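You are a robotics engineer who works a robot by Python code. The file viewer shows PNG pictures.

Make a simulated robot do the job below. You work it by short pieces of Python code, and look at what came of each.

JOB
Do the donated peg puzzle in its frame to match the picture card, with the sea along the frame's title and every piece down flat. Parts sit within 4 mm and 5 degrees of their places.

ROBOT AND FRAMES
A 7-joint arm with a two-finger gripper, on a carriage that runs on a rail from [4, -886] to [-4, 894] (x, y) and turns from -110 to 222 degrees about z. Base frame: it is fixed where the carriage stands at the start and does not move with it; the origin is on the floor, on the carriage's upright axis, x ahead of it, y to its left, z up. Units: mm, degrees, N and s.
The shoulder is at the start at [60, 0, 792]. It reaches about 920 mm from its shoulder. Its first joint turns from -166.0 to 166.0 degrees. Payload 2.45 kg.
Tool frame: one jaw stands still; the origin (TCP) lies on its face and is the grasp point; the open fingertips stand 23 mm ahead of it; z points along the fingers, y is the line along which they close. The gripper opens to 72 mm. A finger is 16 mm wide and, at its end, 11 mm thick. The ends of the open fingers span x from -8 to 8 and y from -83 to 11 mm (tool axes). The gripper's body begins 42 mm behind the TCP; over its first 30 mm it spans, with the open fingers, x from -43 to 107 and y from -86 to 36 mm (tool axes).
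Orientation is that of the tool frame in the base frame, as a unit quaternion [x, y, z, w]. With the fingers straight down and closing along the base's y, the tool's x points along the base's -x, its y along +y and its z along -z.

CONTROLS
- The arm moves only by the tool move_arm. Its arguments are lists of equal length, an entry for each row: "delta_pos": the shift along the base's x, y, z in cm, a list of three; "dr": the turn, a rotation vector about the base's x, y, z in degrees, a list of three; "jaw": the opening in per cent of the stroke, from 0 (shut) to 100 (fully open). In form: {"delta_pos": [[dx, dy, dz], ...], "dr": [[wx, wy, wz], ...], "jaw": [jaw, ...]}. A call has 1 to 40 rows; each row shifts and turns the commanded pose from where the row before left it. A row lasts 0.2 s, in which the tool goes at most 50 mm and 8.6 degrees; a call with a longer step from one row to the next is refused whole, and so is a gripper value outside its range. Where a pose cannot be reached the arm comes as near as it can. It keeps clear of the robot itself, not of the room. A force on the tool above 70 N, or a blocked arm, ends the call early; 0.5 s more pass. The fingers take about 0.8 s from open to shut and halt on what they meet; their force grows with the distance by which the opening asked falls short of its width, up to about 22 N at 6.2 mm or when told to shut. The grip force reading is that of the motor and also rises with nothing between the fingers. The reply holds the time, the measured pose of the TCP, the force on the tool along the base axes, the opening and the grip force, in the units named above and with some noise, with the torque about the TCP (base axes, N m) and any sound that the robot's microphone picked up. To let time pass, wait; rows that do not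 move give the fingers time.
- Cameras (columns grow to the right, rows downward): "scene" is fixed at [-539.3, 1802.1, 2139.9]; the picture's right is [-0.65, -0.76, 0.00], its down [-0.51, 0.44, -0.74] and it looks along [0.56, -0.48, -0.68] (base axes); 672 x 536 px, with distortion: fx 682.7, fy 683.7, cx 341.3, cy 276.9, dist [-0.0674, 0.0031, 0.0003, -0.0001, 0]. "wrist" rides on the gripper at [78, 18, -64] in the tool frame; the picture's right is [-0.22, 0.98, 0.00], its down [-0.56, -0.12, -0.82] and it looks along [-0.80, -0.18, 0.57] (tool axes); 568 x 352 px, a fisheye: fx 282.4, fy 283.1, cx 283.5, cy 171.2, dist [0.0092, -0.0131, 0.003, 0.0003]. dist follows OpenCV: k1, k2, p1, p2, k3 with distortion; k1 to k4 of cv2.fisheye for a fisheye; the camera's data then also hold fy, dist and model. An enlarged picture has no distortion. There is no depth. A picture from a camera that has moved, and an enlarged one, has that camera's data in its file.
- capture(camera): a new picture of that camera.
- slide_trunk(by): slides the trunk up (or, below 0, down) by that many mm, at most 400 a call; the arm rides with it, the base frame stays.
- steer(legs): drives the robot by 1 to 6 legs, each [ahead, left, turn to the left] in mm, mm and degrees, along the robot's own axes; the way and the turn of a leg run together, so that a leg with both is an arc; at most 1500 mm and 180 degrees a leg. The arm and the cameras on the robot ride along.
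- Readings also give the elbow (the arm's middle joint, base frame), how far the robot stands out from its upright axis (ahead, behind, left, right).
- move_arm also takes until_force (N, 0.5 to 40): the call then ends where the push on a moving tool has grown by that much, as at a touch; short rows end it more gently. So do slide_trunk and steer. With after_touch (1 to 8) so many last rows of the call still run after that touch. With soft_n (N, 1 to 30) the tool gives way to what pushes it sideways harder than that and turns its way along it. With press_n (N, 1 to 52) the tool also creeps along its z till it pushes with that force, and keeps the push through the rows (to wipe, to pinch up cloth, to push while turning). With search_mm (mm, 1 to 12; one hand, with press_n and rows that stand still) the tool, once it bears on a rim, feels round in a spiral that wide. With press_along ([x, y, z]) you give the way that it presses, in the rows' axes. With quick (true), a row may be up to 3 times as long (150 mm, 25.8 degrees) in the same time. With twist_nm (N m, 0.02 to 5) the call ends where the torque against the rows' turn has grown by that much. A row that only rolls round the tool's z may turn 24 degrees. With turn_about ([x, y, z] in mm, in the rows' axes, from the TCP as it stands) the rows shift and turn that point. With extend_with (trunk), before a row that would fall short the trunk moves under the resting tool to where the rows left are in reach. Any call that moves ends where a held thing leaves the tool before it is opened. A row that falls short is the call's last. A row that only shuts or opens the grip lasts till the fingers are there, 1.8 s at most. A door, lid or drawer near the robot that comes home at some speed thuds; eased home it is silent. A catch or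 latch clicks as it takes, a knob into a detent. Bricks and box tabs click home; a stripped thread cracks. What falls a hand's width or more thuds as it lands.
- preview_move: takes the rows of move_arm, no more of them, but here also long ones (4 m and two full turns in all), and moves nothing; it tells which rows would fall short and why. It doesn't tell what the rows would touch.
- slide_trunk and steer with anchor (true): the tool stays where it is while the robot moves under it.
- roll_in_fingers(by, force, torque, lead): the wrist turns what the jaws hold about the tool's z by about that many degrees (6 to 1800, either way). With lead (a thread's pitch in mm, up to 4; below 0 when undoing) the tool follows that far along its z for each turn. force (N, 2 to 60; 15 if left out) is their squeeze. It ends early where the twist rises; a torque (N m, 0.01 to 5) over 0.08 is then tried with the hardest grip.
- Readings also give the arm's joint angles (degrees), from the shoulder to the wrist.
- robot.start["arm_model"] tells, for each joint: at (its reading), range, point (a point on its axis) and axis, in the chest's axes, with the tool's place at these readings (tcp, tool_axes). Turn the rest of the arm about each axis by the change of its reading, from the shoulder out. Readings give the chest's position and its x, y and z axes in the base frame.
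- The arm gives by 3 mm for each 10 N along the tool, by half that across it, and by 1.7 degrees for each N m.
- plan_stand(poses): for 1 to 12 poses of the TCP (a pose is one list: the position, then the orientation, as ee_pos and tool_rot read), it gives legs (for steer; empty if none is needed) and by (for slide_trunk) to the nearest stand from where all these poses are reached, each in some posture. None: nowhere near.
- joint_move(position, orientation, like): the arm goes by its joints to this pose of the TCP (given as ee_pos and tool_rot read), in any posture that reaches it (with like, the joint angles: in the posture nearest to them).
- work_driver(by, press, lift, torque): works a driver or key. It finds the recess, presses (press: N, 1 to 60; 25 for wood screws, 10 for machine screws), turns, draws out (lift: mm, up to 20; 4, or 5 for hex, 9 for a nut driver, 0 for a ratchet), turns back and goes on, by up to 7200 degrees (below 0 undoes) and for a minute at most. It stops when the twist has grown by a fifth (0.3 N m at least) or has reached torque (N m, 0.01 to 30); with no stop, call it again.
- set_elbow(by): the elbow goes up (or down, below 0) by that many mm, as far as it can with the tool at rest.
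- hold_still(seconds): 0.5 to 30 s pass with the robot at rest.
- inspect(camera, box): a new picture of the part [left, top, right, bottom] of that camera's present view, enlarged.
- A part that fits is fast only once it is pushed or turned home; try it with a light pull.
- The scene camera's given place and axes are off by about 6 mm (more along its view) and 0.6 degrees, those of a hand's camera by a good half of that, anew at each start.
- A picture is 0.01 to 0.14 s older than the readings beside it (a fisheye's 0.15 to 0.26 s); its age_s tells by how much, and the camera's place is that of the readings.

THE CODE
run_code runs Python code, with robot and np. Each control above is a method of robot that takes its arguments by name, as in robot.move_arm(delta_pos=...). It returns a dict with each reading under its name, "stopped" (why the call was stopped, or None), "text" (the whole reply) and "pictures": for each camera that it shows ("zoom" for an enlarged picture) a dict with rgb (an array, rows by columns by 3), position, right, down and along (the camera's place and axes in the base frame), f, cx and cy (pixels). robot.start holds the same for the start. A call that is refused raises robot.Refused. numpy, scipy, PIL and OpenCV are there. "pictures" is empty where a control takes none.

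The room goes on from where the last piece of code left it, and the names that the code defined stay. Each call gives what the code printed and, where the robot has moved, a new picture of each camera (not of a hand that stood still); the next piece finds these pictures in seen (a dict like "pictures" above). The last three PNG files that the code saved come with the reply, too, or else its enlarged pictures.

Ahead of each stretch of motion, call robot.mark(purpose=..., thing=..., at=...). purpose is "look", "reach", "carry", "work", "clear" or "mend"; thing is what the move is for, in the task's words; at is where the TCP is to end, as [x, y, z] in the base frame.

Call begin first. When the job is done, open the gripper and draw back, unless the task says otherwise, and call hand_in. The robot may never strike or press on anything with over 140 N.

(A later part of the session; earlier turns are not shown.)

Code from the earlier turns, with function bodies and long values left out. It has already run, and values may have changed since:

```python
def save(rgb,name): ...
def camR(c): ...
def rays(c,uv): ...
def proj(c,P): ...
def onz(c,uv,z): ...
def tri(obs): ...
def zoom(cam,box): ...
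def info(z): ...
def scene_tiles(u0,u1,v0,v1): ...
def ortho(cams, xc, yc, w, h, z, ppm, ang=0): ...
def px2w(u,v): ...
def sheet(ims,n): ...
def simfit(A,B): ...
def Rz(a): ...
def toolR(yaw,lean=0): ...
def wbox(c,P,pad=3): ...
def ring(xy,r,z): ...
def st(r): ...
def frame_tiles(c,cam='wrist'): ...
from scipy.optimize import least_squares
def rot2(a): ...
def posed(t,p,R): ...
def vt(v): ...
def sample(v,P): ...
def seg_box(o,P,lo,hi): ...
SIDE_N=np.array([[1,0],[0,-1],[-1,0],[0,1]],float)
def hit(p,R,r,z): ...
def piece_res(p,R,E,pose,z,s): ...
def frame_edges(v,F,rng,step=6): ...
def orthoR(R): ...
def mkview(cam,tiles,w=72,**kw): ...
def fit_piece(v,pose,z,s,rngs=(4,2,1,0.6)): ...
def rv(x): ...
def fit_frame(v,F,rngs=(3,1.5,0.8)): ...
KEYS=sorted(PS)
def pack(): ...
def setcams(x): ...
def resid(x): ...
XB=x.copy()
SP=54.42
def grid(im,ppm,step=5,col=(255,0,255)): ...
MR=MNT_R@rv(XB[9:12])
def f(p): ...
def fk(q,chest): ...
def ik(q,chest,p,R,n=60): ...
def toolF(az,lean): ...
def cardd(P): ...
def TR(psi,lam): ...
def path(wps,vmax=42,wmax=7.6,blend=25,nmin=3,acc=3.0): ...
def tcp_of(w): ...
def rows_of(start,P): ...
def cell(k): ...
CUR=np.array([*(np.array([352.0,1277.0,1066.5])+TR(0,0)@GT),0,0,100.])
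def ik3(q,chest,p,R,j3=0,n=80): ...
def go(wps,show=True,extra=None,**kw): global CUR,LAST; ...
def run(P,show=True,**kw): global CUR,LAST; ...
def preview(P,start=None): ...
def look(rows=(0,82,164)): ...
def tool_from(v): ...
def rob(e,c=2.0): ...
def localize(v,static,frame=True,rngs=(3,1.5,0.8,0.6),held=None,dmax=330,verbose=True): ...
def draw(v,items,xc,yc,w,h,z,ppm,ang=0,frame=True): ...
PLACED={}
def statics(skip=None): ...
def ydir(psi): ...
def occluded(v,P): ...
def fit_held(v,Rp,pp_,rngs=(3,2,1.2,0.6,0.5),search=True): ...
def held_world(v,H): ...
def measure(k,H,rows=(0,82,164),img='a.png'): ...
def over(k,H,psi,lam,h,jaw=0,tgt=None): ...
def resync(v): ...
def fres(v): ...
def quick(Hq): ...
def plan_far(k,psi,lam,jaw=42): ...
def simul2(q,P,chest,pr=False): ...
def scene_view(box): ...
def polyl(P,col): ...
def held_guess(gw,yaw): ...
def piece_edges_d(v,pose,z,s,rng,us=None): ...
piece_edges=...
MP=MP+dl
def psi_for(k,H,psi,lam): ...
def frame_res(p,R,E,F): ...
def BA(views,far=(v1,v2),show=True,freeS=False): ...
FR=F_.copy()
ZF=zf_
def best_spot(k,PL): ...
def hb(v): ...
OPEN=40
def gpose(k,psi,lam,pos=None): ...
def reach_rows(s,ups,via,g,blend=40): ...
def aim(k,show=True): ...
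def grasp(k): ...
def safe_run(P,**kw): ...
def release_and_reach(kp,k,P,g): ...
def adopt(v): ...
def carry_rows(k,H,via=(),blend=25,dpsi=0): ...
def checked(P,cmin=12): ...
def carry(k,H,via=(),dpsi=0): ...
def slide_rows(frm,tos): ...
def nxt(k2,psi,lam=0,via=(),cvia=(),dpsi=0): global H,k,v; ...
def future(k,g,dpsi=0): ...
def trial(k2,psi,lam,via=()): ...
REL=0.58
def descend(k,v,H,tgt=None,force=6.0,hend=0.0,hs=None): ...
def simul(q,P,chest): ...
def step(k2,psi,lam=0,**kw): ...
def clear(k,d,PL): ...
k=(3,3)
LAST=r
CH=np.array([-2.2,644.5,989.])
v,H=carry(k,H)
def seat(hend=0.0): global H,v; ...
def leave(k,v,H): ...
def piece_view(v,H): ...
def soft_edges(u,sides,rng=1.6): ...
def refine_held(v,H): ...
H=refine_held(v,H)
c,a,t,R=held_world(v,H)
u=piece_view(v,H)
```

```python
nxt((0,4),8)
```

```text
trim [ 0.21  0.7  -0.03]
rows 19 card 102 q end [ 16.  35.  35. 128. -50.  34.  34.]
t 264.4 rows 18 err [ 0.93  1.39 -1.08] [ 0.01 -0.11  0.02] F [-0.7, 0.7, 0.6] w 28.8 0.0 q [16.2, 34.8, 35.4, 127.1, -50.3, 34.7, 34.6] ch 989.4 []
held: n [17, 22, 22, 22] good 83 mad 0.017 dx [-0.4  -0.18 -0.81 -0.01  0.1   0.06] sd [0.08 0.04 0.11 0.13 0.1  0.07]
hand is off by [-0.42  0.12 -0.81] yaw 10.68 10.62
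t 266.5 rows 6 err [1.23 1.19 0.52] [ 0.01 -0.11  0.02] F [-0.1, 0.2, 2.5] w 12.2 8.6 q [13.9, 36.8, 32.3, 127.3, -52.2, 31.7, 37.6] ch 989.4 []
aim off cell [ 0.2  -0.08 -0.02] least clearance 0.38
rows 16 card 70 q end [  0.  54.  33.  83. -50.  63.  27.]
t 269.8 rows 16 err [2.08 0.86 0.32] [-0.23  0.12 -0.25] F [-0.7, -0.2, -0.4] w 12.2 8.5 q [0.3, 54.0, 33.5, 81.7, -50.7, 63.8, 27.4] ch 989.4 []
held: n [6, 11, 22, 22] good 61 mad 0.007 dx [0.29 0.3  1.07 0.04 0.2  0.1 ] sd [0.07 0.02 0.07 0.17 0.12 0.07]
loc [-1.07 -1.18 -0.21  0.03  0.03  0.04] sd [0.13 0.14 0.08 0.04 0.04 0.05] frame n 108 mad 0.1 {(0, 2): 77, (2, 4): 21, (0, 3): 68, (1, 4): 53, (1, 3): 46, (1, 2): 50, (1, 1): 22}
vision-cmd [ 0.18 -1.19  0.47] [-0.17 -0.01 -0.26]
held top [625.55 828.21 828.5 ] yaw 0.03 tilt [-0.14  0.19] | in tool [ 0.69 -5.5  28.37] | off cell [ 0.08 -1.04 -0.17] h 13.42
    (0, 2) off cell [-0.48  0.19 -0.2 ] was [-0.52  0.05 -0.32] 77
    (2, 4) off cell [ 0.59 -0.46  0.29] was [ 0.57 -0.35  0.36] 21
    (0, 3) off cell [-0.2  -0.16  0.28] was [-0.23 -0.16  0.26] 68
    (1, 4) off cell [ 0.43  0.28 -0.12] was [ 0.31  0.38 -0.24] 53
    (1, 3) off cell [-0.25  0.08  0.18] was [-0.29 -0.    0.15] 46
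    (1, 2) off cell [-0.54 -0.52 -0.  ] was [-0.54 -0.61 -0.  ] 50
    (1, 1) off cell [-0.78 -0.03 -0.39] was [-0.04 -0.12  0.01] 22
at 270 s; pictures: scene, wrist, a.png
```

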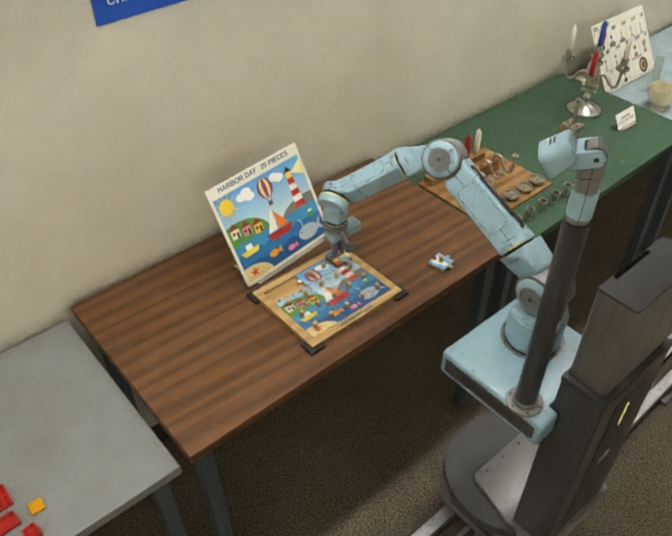

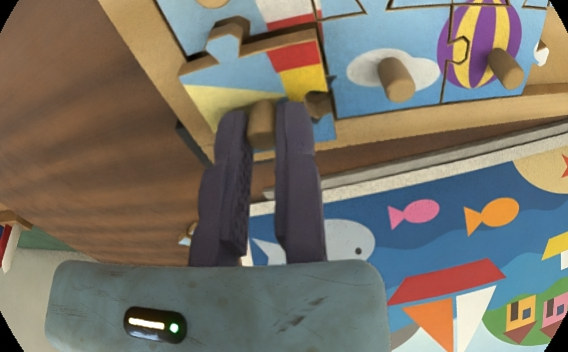

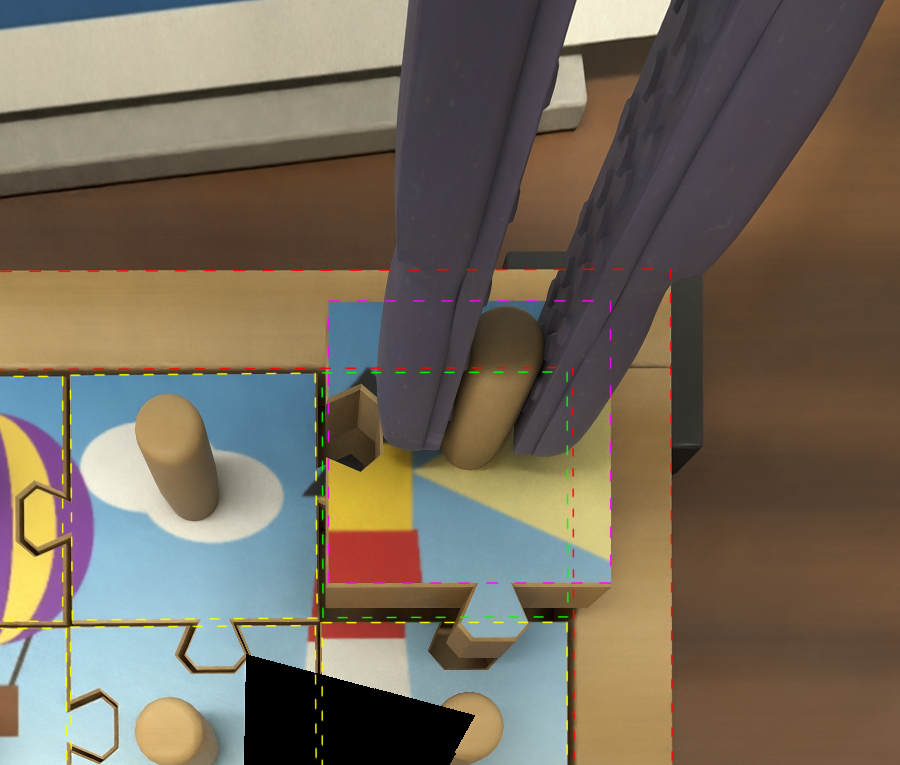

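```python
ok=seat(); print('seated',ok)
for psi,lam in ((39,-14),(30,-14),(20,-13),(39,-16)):
    trial((0,0),psi,lam,via=[[650,680,885,psi*0.6,lam*0.5,OPEN]])
    g=gpose((0,0),psi,lam); Q,e,cd=simul(LAST['joint angles'],path([CUR,[650,680,885,psi*0.6,lam*0.5,OPEN],g+[0,0,58,0,0,0],g]),CH); print('   at grasp',simul(Q[-1],[g],CH)[2])
```

```text
aim off cell [ 0.27 -0.09  0.03] least clearance 0.37
t 272.0 rows 10 err [ 0.7   2.79 -0.24] [-0.23  0.12 -0.43] F [0.3, -0.4, 0.4] w 12.2 8.7 q [-0.2, 55.1, 32.9, 81.9, -50.9, 62.2, 28.5] ch 989.4 []
held: n [6, 11, 22, 22] good 61 mad 0.005 dx [ 0.02  0.   -0.02  0.02  0.04  0.03] sd [0.07 0.02 0.07 0.17 0.12 0.07]
loc [-0.42 -1.78  0.62  0.04 -0.04 -0.06] sd [0.1  0.11 0.06 0.03 0.04 0.05] frame n 101 mad 0.1 {(0, 2): 64, (2, 4): 25, (0, 3): 84, (1, 4): 68, (1, 3): 49, (1, 2): 46, (1, 1): 16}
vision-cmd [0.05 0.84 0.61] [-0.15 -0.06 -0.38]
held top [625.51 830.52 815.72] yaw 0.11 tilt [-0.09  0.18] | in tool [ 0.71 -5.49 28.35] | off cell [ 0.04  1.27 -0.09] h 0.65
    (0, 2) off cell [-0.46  0.25 -0.1 ] was [-0.49  0.18 -0.21] 64
    (2, 4) off cell [ 0.53 -0.49  0.38] was [ 0.59 -0.43  0.33] 25
    (0, 3) off cell [-0.05  0.69 -0.14] was [-0.2  -0.16  0.28] 84
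    (1, 4) off cell [0.2  0.53 0.38] was [ 0.41  0.28 -0.13] 68
    (1, 3) off cell [-0.29  0.03  0.19] was [-0.25  0.07  0.18] 49
    (1, 2) off cell [-0.6  -0.52  0.03] was [-0.54 -0.53 -0.  ] 46
    (1, 1) off cell [-0.92 -0.04 -0.34] was [-0.54 -0.07 -0.1 ] 16
seated True
(0, 0) 39 -14 rows 21 18 grasp [  9.  76.  42.  37. -57.  75. -46.] place [-26.  63.  29.  62. -60.  63.  45.] err 0.0 0.0 card 26 -40 | every row is in reach
   at grasp 26.861923076275097
(0, 0) 30 -14 rows 21 18 grasp [  8.  75.  40.  39. -56.  72. -35.] place [-27.  63.  27.  60. -60.  66.  52.] err 0.0 0.0 card 25 -40 | every row is in reach
   at grasp 27.07064633075447
(0, 0) 20 -13 rows 21 18 grasp [  7.  74.  37.  38. -56.  73. -24.] place [-29.  64.  25.  57. -59.  70.  58.] err 0.0 0.0 card 23 -40 | every row is in reach
   at grasp 22.858735111119884
(0, 0) 39 -16 rows 21 18 grasp [ 10.  75.  44.  41. -56.  71. -44.] place [-26.  62.  28.  64. -61.  60.  48.] err 0.0 0.0 card 26 -40 | every row is in reach
   at grasp 27.708957655764014
at 272 s; pictures: scene, wrist, a.png
```

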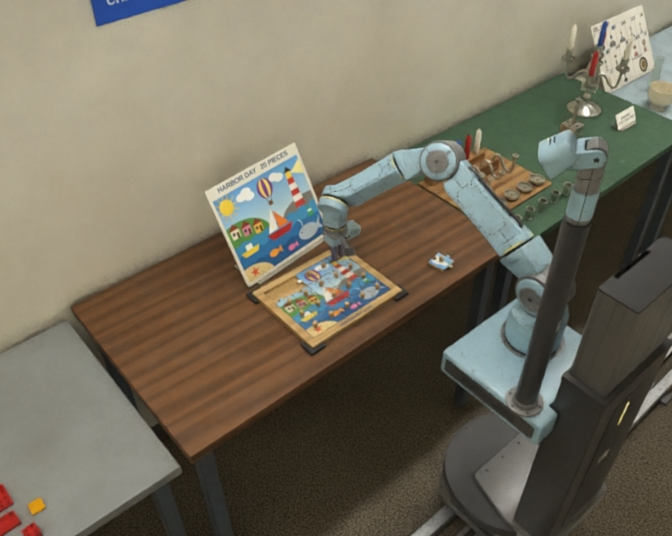

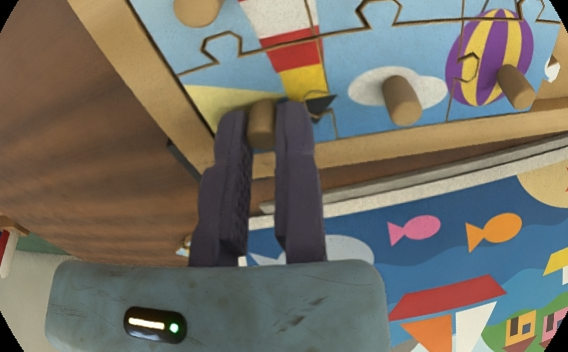

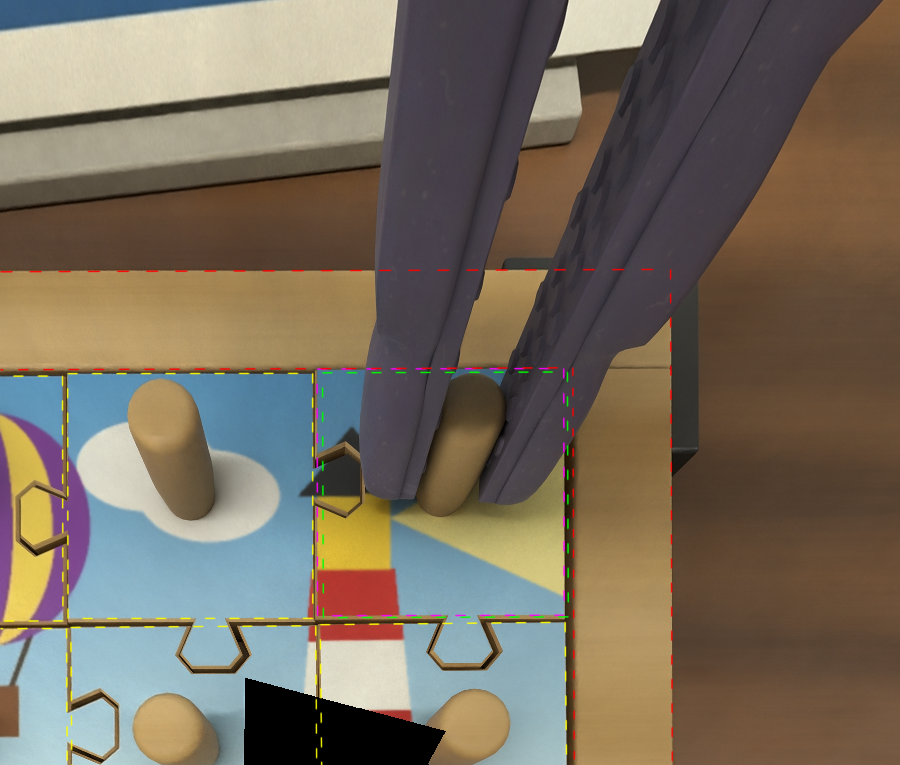

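```python
nxt((0,0),39,-14,via=[(660,675)],cvia=[(700,680),(615,790)])
```

```text
trim [-0.01 -0.59  0.08]
rows 20 card 27 q end [  9.  74.  42.  37. -57.  77. -47.]
t 277.1 rows 19 err [ 2.07  1.93 -0.11] [ 0.12  0.16 -0.13] F [0.5, -0.1, -0.5] w 28.9 0.1 q [7.3, 74.6, 39.8, 34.5, -54.6, 77.7, -48.2] ch 989.3 []
held: n [13, 19, 21, 21] good 66 mad 0.019 dx [ 0.1   1.31 -0.23 -0.06  0.02  0.17] sd [0.08 0.04 0.12 0.12 0.09 0.08]
hand is off by [ 0.94 -0.92 -0.2 ] yaw 38.85 38.68
t 279.1 rows 6 err [-0.43  2.83  0.19] [ 0.03  0.12 -0.26] F [0.8, -0.4, 0.1] w 12.1 8.3 q [7.6, 75.6, 39.7, 36.3, -54.2, 74.8, -46.6] ch 989.3 []
aim off cell [ 0.41 -0.17 -0.18] least clearance 0.41
rows 25 card 26 q end [-28.  61.  24.  62. -54.  63.  42.]
t 284.3 rows 25 err [-0.97  2.53  0.49] [-0.01  0.22 -0.06] F [-0.3, 0.3, -0.3] w 12.1 8.0 q [-26.9, 61.9, 26.9, 60.7, -57.8, 64.6, 42.5] ch 989.8 []
held: n [5, 9, 21, 20] good 52 mad 0.011 dx [-0.74  0.27 -0.56 -0.22  0.05 -0.06] sd [0.07 0.03 0.08 0.11 0.08 0.08]
loc [ 0.51  0.01 -0.95 -0.05  0.01  0.01] sd [0.16 0.11 0.08 0.03 0.04 0.05] frame n 71 mad 0.09 {(1, 0): 55, (0, 2): 60, (2, 0): 23, (2, 1): 25, (0, 3): 35, (2, 2): 6, (1, 3): 17, (1, 2): 52, (1, 1): 70, (0, 4): 20}
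vision-cmd [-0.8   1.76 -0.37] [-0.03  0.07 -0.06]
held top [ 624.83 1055.09  829.43] yaw -0.1 tilt [-0.24  0.12] | in tool [ 3.29 -5.53 26.29] | off cell [ 0.16  1.84 -0.3 ] h 14.35
    (1, 0) off cell [ 0.25  0.29 -0.83] was [ 0.53  0.12 -0.33] 55
    (0, 2) off cell [-0.46  0.14 -0.11] was [-0.46  0.25 -0.1 ] 60
    (2, 0) off cell [ 0.01  0.77 -0.34] was [ 0.02  0.83 -0.31] 23
    (2, 1) off cell [-0.47  0.64 -0.25] was [-0.41  0.7  -0.2 ] 25
    (0, 3) off cell [-0.12  0.66 -0.19] was [-0.06  0.65 -0.12] 35
    (2, 2) off cell [-0.75  0.13  0.19] was [-0.72  0.14  0.18] 6
    (1, 3) off cell [-0.29  0.03  0.18] was [-0.29  0.04  0.19] 17
    (1, 2) off cell [-0.61 -0.61 -0.07] was [-0.6  -0.52  0.02] 52
    (1, 1) off cell [-0.97 -0.1  -0.36] was [-0.79 -0.05 -0.17] 70
    (0, 4) off cell [ 0.12  0.22 -0.06] was [ 0.    0.1  -0.01] 20
at 284 s; pictures: scene, wrist, a.png
```

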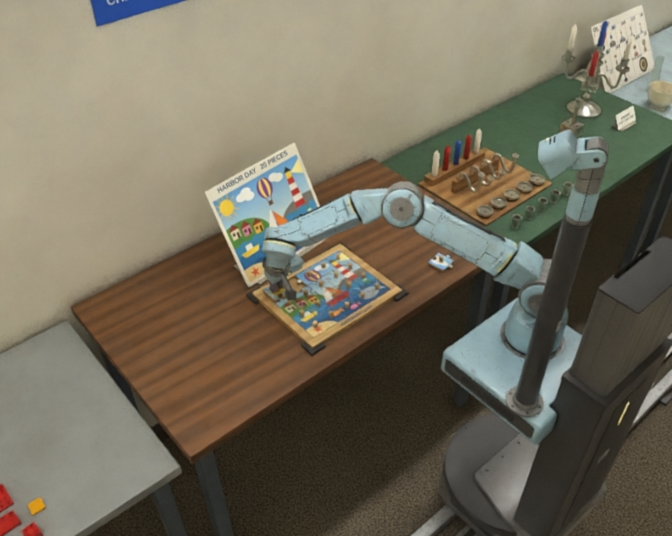

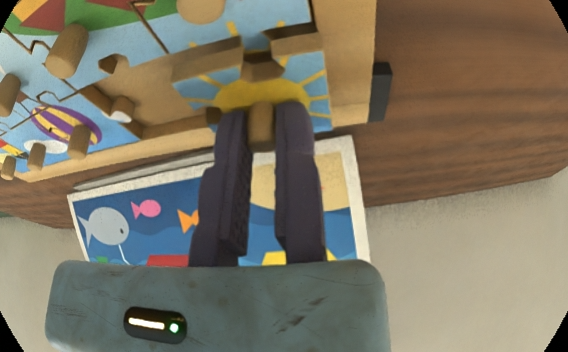

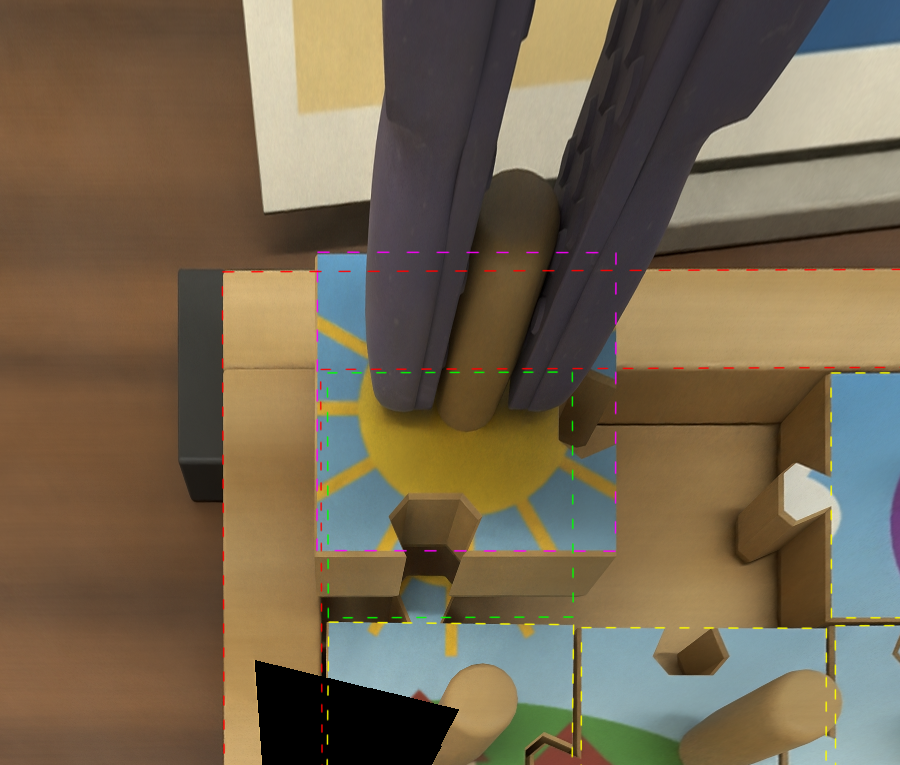

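```python
step((0,1),35)
```

```text
aim off cell [ 0.28 -0.31 -0.41] least clearance 0.4
t 286.7 rows 10 err [0.43 0.69 1.32] [-0.    0.22 -0.48] F [-0.5, 0.1, -0.2] w 12.1 8.1 q [-26.8, 62.8, 26.5, 61.4, -57.8, 62.8, 43.7] ch 989.8 []
held: n [5, 9, 20, 20] good 51 mad 0.01 dx [ 0.01  0.   -0.01  0.01  0.02  0.  ] sd [0.07 0.03 0.08 0.11 0.08 0.08]
loc [-0.2  -0.76 -0.67 -0.09  0.01 -0.14] sd [0.15 0.11 0.07 0.03 0.04 0.05] frame n 73 mad 0.12 {(1, 0): 56, (0, 2): 58, (2, 0): 22, (2, 1): 20, (0, 3): 30, (1, 3): 17, (1, 2): 38, (1, 1): 62, (0, 4): 7}
vision-cmd [ 0.33 -0.91  0.23] [-0.01  0.06 -0.36]
held top [ 624.94 1052.77  815.31] yaw -0.1 tilt [-0.22  0.14] | in tool [ 3.3  -5.53 26.29] | off cell [ 0.26 -0.48 -0.3 ] h 0.24
    (1, 0) off cell [ 0.12  0.26 -0.7 ] was [ 0.29  0.28 -0.8 ] 56
    (0, 2) off cell [-0.47  0.14 -0.07] was [-0.46  0.15 -0.11] 58
    (2, 0) off cell [-0.03  0.73 -0.35] was [ 0.01  0.78 -0.33] 22
    (2, 1) off cell [-0.5   0.57 -0.27] was [-0.46  0.66 -0.24] 20
    (0, 3) off cell [-0.12  0.72 -0.18] was [-0.06  0.65 -0.12] 30
    (1, 3) off cell [-0.3   0.06  0.2 ] was [-0.29  0.04  0.19] 17
    (1, 2) off cell [-0.63 -0.64 -0.06] was [-0.61 -0.6  -0.06] 38
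    (1, 1) off cell [-0.98 -0.14 -0.39] was [-0.95 -0.1  -0.35] 62
    (0, 4) off cell [ 0.    0.15 -0.15] was [ 0.    0.1  -0.01] 7
seated True
trim [-0.23  0.9   0.26]
rows 23 card 41 q end [ 37.  33.  40. 133. -56.  33.  -2.]
t 292.7 rows 22 err [0.47 4.39 0.82] [ 0.    0.   -0.09] F [0.2, 0.9, -0.5] w 28.1 0.1 q [36.8, 33.3, 39.5, 133.2, -56.0, 32.8, -1.6] ch 989.6 []
held: n [11, 6, 20, 21] good 55 mad 0.01 dx [-0.31 -0.72  0.13  0.01  0.06 -0.05] sd [0.08 0.05 0.11 0.13 0.2  0.09]
hand is off by [-0.66  0.41  0.13] yaw 98.87 98.92
t 294.5 rows 6 err [ 1.17  1.89 -0.48] [-0.03  0.11 -0.09] F [-0.5, -0.3, 1.2] w 12.4 5.5 q [33.6, 35.6, 35.3, 133.5, -59.3, 29.4, 2.9] ch 989.6 []
aim off cell [-0.34 -0.1   0.01] least clearance 0.25
rows 23 card 50 q end [-24.  61.  19.  59. -39.  74.  85.]
t 299.2 rows 23 err [ 1.5   2.74 -0.78] [-0.1   0.06  0.06] F [-0.2, 0.8, -0.7] w 11.8 7.8 q [-24.0, 61.7, 18.8, 57.2, -39.5, 75.0, 84.3] ch 989.9 []
held: n [11, 0, 19, 21] good 48 mad 0.006 dx [-0.32  0.25 -0.1   0.04 -0.03  0.28] sd [0.08 0.04 0.15 0.47 0.21 0.11]
loc [-0.13 -0.13  0.43 -0.03 -0.01 -0.01] sd [0.09 0.1  0.06 0.02 0.02 0.03] frame n 88 mad 0.09 {(1, 0): 71, (0, 2): 4, (2, 4): 49, (2, 0): 52, (3, 4): 25, (3, 1): 32, (3, 0): 19, (2, 1): 58, (3, 2): 45, (0, 3): 8, (1, 4): 37, (3, 3): 31, (2, 3): 57, (2, 2): 69, (1, 3): 41, (1, 2): 54, (1, 1): 41, (0, 4): 10, (0, 0): 55}
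vision-cmd [0.99 1.74 0.29] [-0.08 -0.04 -0.05]
held top [625.9  998.67 829.47] yaw 0.44 tilt [-0.04 -0.07] | in tool [ 0.08 -5.55 27.2 ] | off cell [1.03 1.43 0.24] h 14.39
    (1, 0) off cell [-0.16  0.28 -0.4 ] was [ 0.15  0.27 -0.7 ] 71
    (0, 2) off cell [-0.47  0.01 -0.13] was [-0.47  0.14 -0.07] 4
    (2, 4) off cell [ 0.58 -0.47  0.58] was [ 0.54 -0.48  0.36] 49
    (2, 0) off cell [-0.13  0.69 -0.34] was [-0.03  0.74 -0.34] 52
    (3, 4) off cell [-0.15 -0.21 -0.06] was [-0.34 -0.1  -0.04] 25
    (3, 1) off cell [0.03 0.5  0.13] was [-0.01  0.54  0.16] 32
    (3, 0) off cell [-0.16  0.15  0.15] was [-0.12  0.13  0.17] 19
    (2, 1) off cell [-0.56  0.57 -0.18] was [-0.49  0.59 -0.26] 58
    (3, 2) off cell [-0.36  0.61  0.16] was [-0.42  0.68  0.08] 45
    (0, 3) off cell [-0.06  0.55 -0.12] was [-0.06  0.65 -0.12] 8
    (1, 4) off cell [0.22 0.63 0.44] was [0.22 0.52 0.37] 37
    (3, 3) off cell [-0.17 -0.42 -0.35] was [-0.31 -0.57 -0.38] 31
    (2, 3) off cell [-0.14  0.04  0.42] was [-0.09  0.05  0.41] 57
    (2, 2) off cell [-0.79  0.07  0.24] was [-0.74  0.14  0.18] 69
    (1, 3) off cell [-0.32 -0.07  0.16] was [-0.29  0.04  0.19] 41
    (1, 2) off cell [-0.63 -0.75  0.02] was [-0.63 -0.63 -0.06] 54
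    (1, 1) off cell [-1.03 -0.24 -0.36] was [-0.97 -0.13 -0.38] 41
    (0, 4) off cell [0.12 0.23 0.03] was [ 0.    0.1  -0.01] 10
    (0, 0) off cell [-0.12  0.82 -0.05] was [ 0.04 -0.16 -0.05] 55
at 299 s; pictures: scene, wrist, seated.png, a.png
```

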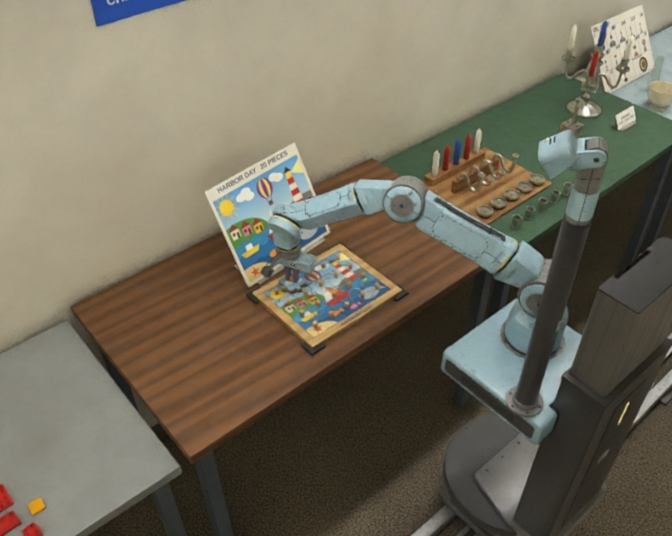

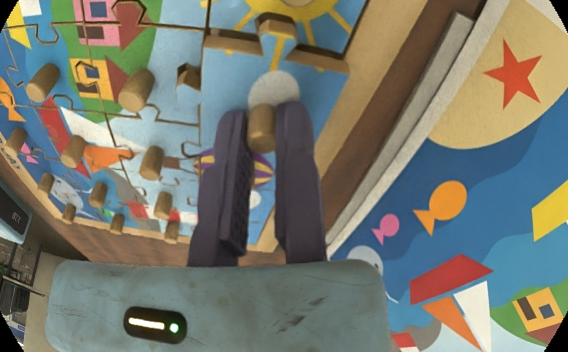

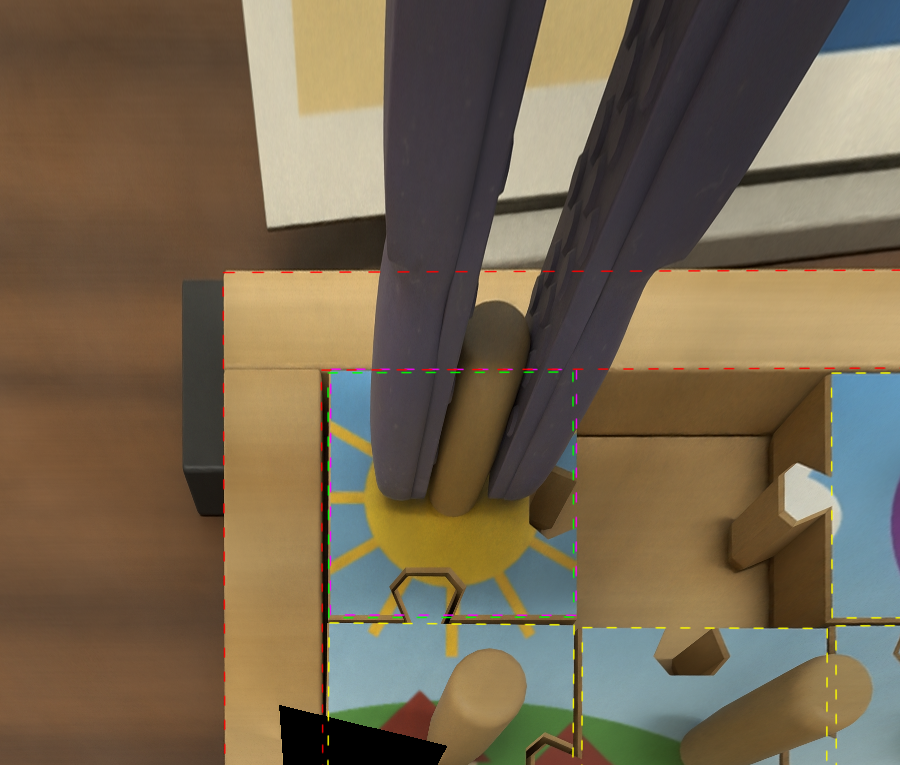

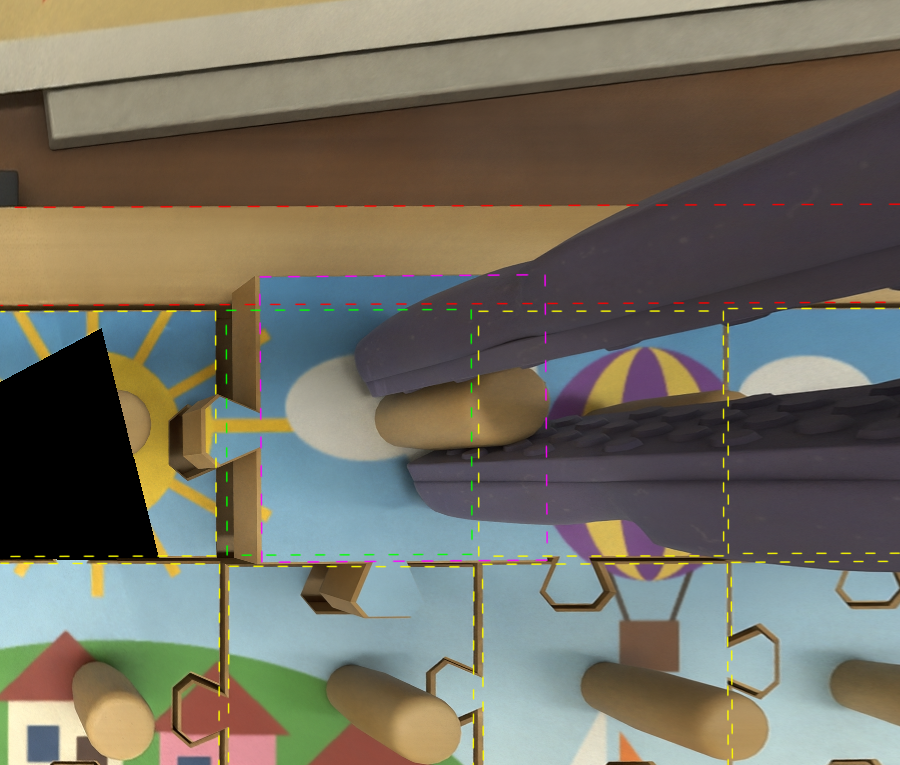

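```python
ok=seat(hend=-0.2); print('seated',ok)
```

```text
aim off cell [-0.29 -0.07  0.08] least clearance 0.14
t 301.4 rows 10 err [ 0.41 -0.54  0.13] [-0.06 -0.1  -0.37] F [-0.2, -0.5, 1.4] w 11.8 7.9 q [-23.9, 62.4, 18.6, 58.5, -39.0, 72.8, 85.8] ch 989.9 []
held: n [11, 0, 19, 20] good 47 mad 0.005 dx [-0.    0.    0.02  0.02  0.   -0.01] sd [0.08 0.04 0.15 0.47 0.21 0.11]
loc [-0.9   0.52  0.3  -0.02 -0.05  0.  ] sd [0.09 0.12 0.05 0.02 0.03 0.03] frame n 69 mad 0.07 {(1, 0): 74, (2, 4): 39, (2, 0): 42, (3, 4): 16, (3, 1): 18, (2, 1): 59, (3, 2): 26, (1, 4): 21, (3, 3): 26, (2, 3): 55, (2, 2): 60, (1, 3): 38, (1, 2): 45, (1, 1): 70, (0, 0): 59}
vision-cmd [-1.18 -0.4   0.36] [-0.09 -0.01 -0.3 ]
held top [624.08 997.05 815.21] yaw -0.05 tilt [-0.02 -0.03] | in tool [ 0.08 -5.55 27.22] | off cell [-0.79 -0.2  -0.25] h 0.14
    (1, 0) off cell [-0.21  0.3  -0.36] was [-0.14  0.28 -0.41] 74
    (2, 4) off cell [ 0.59 -0.45  0.61] was [ 0.54 -0.48  0.36] 39
    (2, 0) off cell [-0.2   0.7  -0.36] was [-0.11  0.7  -0.34] 42
    (3, 4) off cell [-0.12 -0.27 -0.09] was [-0.34 -0.1  -0.04] 16
    (3, 1) off cell [0.   0.49 0.16] was [0.02 0.51 0.15] 18
    (2, 1) off cell [-0.6   0.54 -0.1 ] was [-0.56  0.58 -0.18] 59
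    (3, 2) off cell [-0.37  0.59  0.17] was [-0.42  0.68  0.08] 26
    (1, 4) off cell [0.21 0.72 0.5 ] was [0.22 0.52 0.37] 21
    (3, 3) off cell [-0.23 -0.47 -0.24] was [-0.31 -0.57 -0.38] 26
    (2, 3) off cell [-0.16 -0.    0.44] was [-0.09  0.05  0.41] 55
    (2, 2) off cell [-0.84  0.08  0.24] was [-0.79  0.08  0.24] 60
    (1, 3) off cell [-0.32 -0.05  0.22] was [-0.29  0.04  0.19] 38
    (1, 2) off cell [-0.65 -0.75  0.02] was [-0.63 -0.74  0.02] 45
    (1, 1) off cell [-1.11 -0.22 -0.32] was [-1.03 -0.23 -0.36] 70
    (0, 0) off cell [-0.17  0.87 -0.04] was [-0.11  0.72 -0.05] 59
seated True
at 301 s; pictures: scene, wrist, a.png
```

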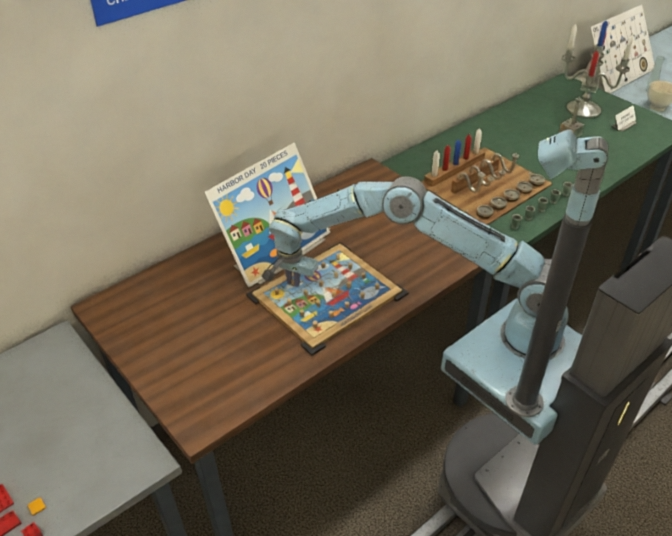

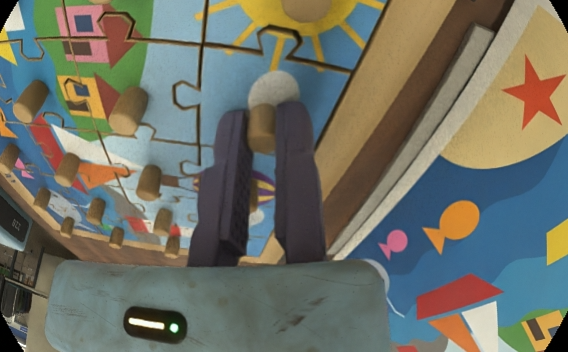

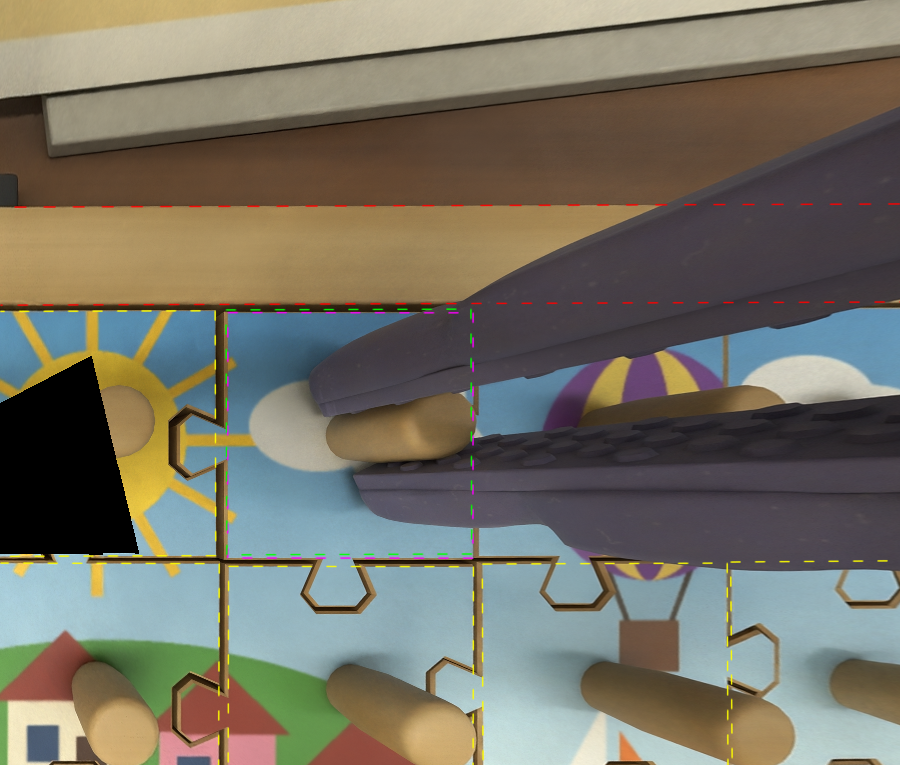

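```python
c,a,t,R=held_world(v,H); adopt(v); resync(v); y=ydir(CUR[3]); PLACED[k]=np.r_[c[:2]-REL*y[:2],a]
s=CUR.copy(); s[5]=34
end=np.array([360,785,1000,0,0,100.])
P=path([s,s+[*(2.0*y+[0,0,3]),0,0,0],s+[*(2.5*y+[0,0,55]),0,0,0],end],blend=40); P=np.r_[[s],P,[P[-1]]*2]
checked(P); robot.mark(purpose='clear',thing='finished puzzle',at=tcp_of(end)[0].tolist())
r=safe_run(P)
vf=look(); localize(vf,statics(),dmax=600,rngs=(2,1.2,0.8,0.6))
save(draw(vf,[],*FR[:2],340,285,ZF,3.6,frame=False),'final_wrist.png')
T=[zoom('scene',[u,w_,u+104,w_+84]) for u in (240,315) for w_ in (235,290)]
vs=mkview('scene',T); vs['p']=vs['p0']+XB[0:3]; vs['R']=vs['R0']@rv(XB[3:6]); vs['p0']=vs['p'].copy(); vs['R0']=vs['R'].copy(); vs['floor']=False
localize(vs,statics(),dmax=5000,rngs=(1.5,0.8,0.6))
save(draw(vs,[],*FR[:2],340,285,ZF,3.2,frame=False),'final_scene.png')
save(zoom('scene',[235,232,415,362])['rgb'],'final_raw.png')
for q in KEYS:
    print(q,'wrist',vf['ps'][q]-cell(q) if q in vf['ps'] else None,len(vf['E'].get(q,[])),'scene',vs['ps'][q]-cell(q) if q in vs['ps'] else None,len(vs['E'].get(q,[])))
```

```text
rows 18 card 47 q end [ 17.   7.  46. 128. -22.  55.  20.]
t 305.4 rows 18 err [ 0.2  1.1 -1.4] [ 0.    0.   -0.34] F [0.1, 0.4, -0.1] w 71.8 0.1 q [16.3, 7.8, 46.0, 128.1, -22.3, 54.7, 20.7] ch 989.7 []
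loc [-1.24 -0.94  0.87 -0.08 -0.11 -0.06] sd [0.11 0.21 0.17 0.02 0.02 0.03] frame n 197 mad 0.14 {(1, 0): 56, (0, 2): 78, (2, 4): 88, (2, 0): 77, (3, 4): 80, (3, 1): 81, (3, 0): 80, (2, 1): 64, (3, 2): 88, (0, 3): 87, (1, 4): 87, (3, 3): 88, (2, 3): 88, (2, 2): 88, (1, 3): 86, (1, 2): 82, (1, 1): 59, (0, 4): 88, (0, 0): 56, (0, 1): 72}
loc [ 1.95 -0.62 -1.2   0.01  0.01 -0.04] sd [0.76 0.87 1.18 0.03 0.03 0.03] frame n 249 mad 0.24 {(1, 0): 75, (0, 2): 49, (2, 4): 70, (2, 0): 73, (3, 4): 70, (3, 1): 48, (3, 0): 82, (2, 1): 39, (3, 2): 55, (0, 3): 66, (1, 4): 52, (3, 3): 71, (2, 3): 70, (2, 2): 64, (1, 3): 46, (1, 2): 64, (1, 1): 54, (0, 4): 81, (0, 0): 83, (0, 1): 70}
(0, 0) wrist [-0.4   0.67 -0.31] 56 scene [-0.45  0.52 -0.2 ] 83
(0, 1) wrist [-1.31 -0.29 -0.57] 72 scene [-1.37 -0.36 -0.44] 70
(0, 2) wrist [-0.7   0.01  0.21] 78 scene [-0.83  0.2   0.22] 49
(0, 3) wrist [-0.33  0.61 -0.22] 87 scene [-0.43  0.73 -0.27] 66
(0, 4) wrist [ 0.11  0.15 -0.  ] 88 scene [ 0.09  0.49 -0.06] 81
(1, 0) wrist [-0.3   0.26 -0.35] 56 scene [-0.2   0.15 -0.53] 75
(1, 1) wrist [-1.03 -0.13 -0.29] 59 scene [-0.91 -0.27 -0.31] 54
(1, 2) wrist [-0.61 -0.58  0.03] 82 scene [-0.73 -0.52 -0.02] 64
(1, 3) wrist [-0.36 -0.03  0.12] 86 scene [-0.26  0.1   0.47] 46
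(1, 4) wrist [0.24 0.51 0.29] 87 scene [0.44 0.7  0.28] 52
(2, 0) wrist [-0.33  0.58 -0.12] 77 scene [-0.04  0.55 -0.31] 73
(2, 1) wrist [-0.48  0.66 -0.32] 64 scene [-0.59  0.48 -0.14] 39
(2, 2) wrist [-0.67  0.23  0.22] 88 scene [-0.47  0.08  0.42] 64
(2, 3) wrist [-0.01  0.05  0.45] 88 scene [-0.07  0.04  0.33] 70
(2, 4) wrist [ 0.72 -0.49  0.31] 88 scene [ 0.32 -0.12  0.34] 70
(3, 0) wrist [-0.24 -0.12  0.1 ] 80 scene [0.1  0.13 0.04] 82
(3, 1) wrist [0.05 0.5  0.21] 81 scene [-0.14  0.33  0.06] 48
(3, 2) wrist [-0.29  0.7   0.1 ] 88 scene [-0.51  0.6   0.14] 55
(3, 3) wrist [-0.05 -0.58 -0.36] 88 scene [-0.09 -0.38 -0.27] 71
(3, 4) wrist [-0.03 -0.24 -0.01] 80 scene [-0.19 -0.09 -0.08] 70
at 305 s; pictures: scene, wrist, final_wrist.png, final_scene.png, final_raw.png
```

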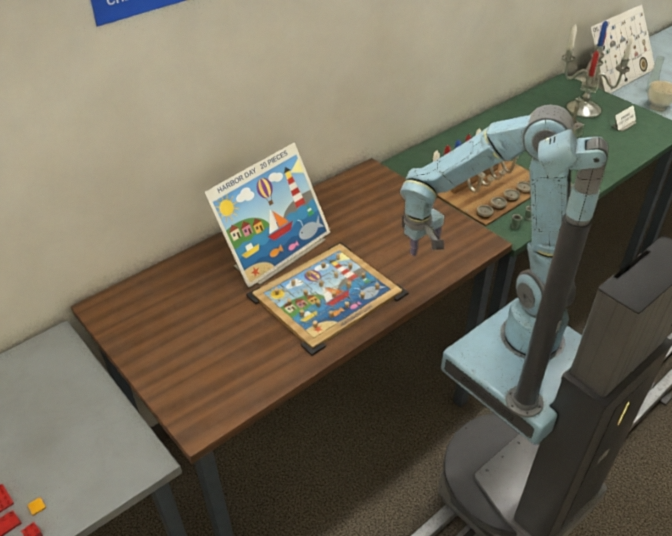

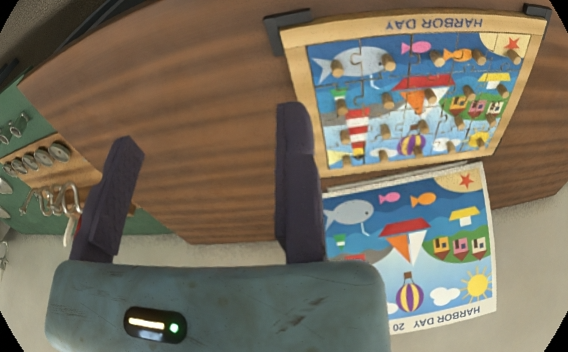

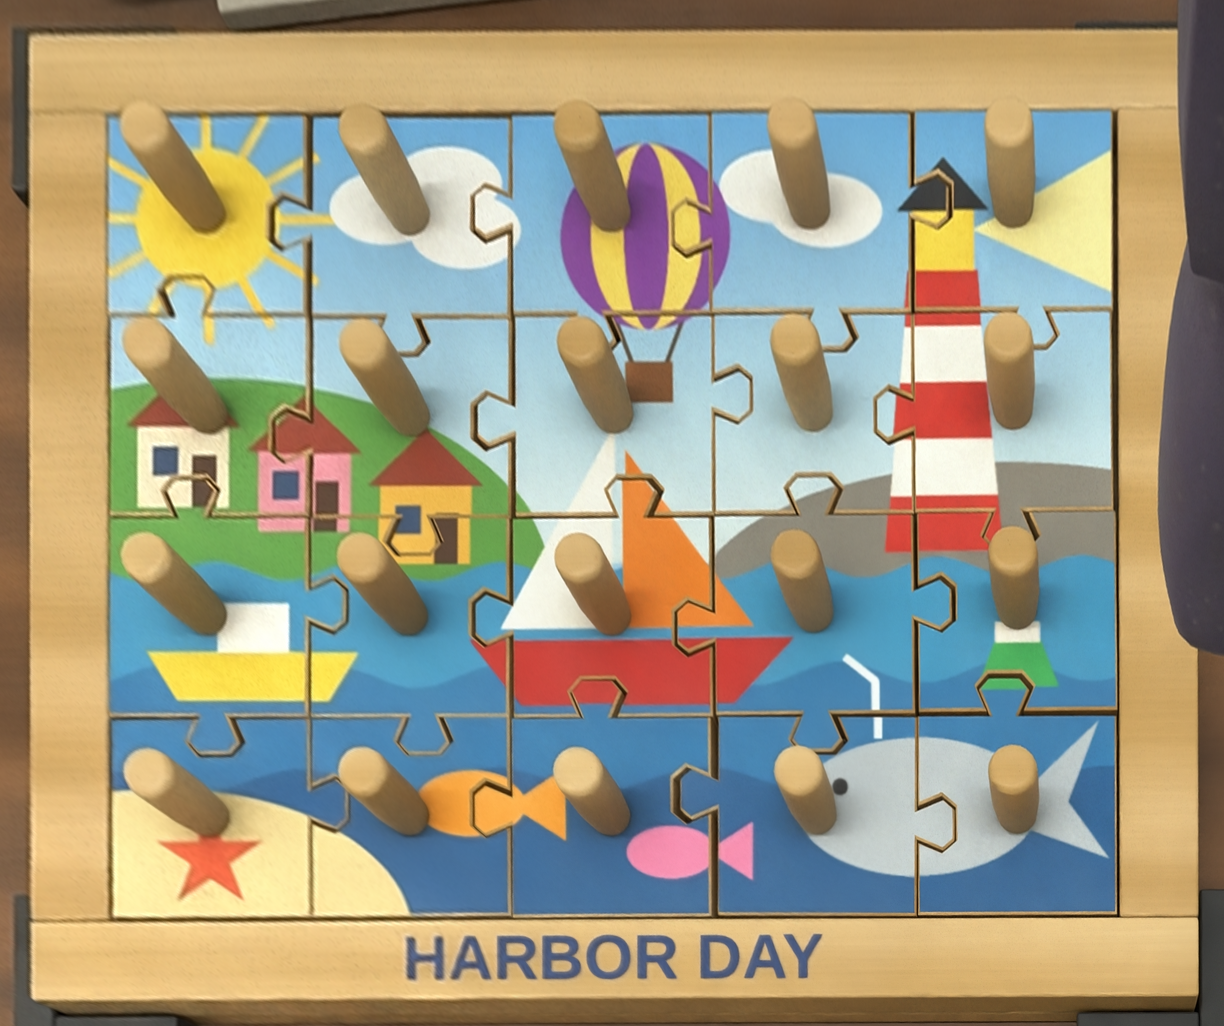

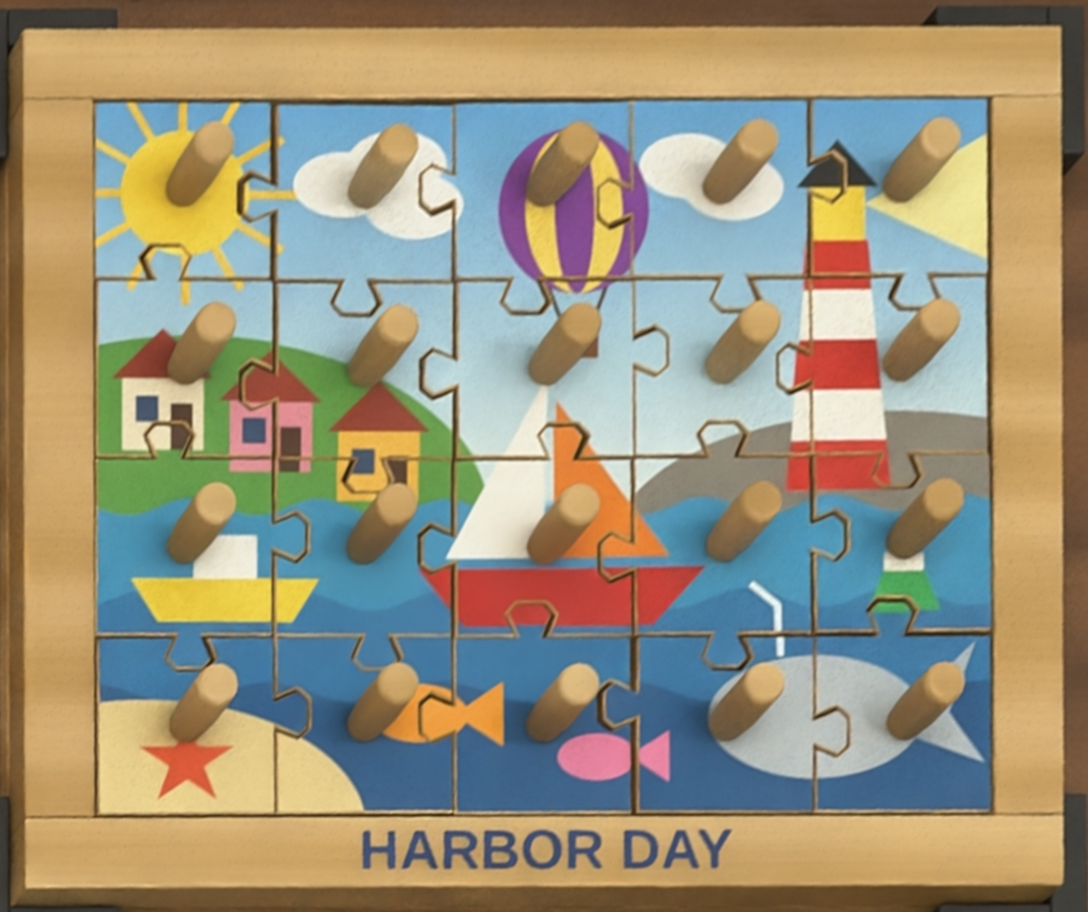

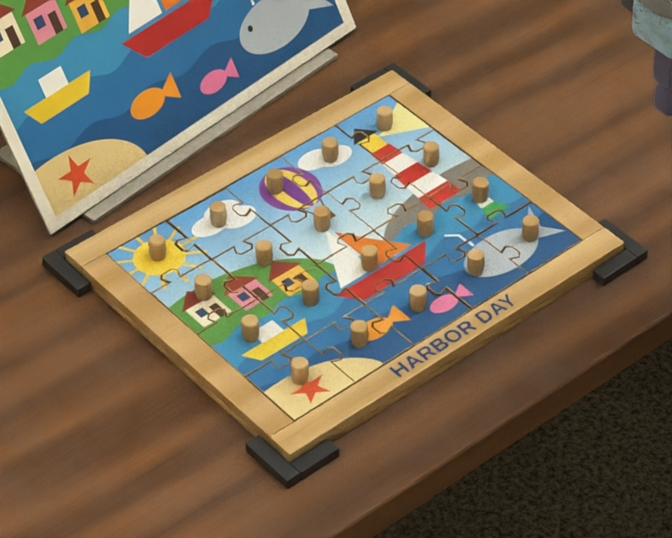

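Request:
hand_in()

```text
Handed in.
```

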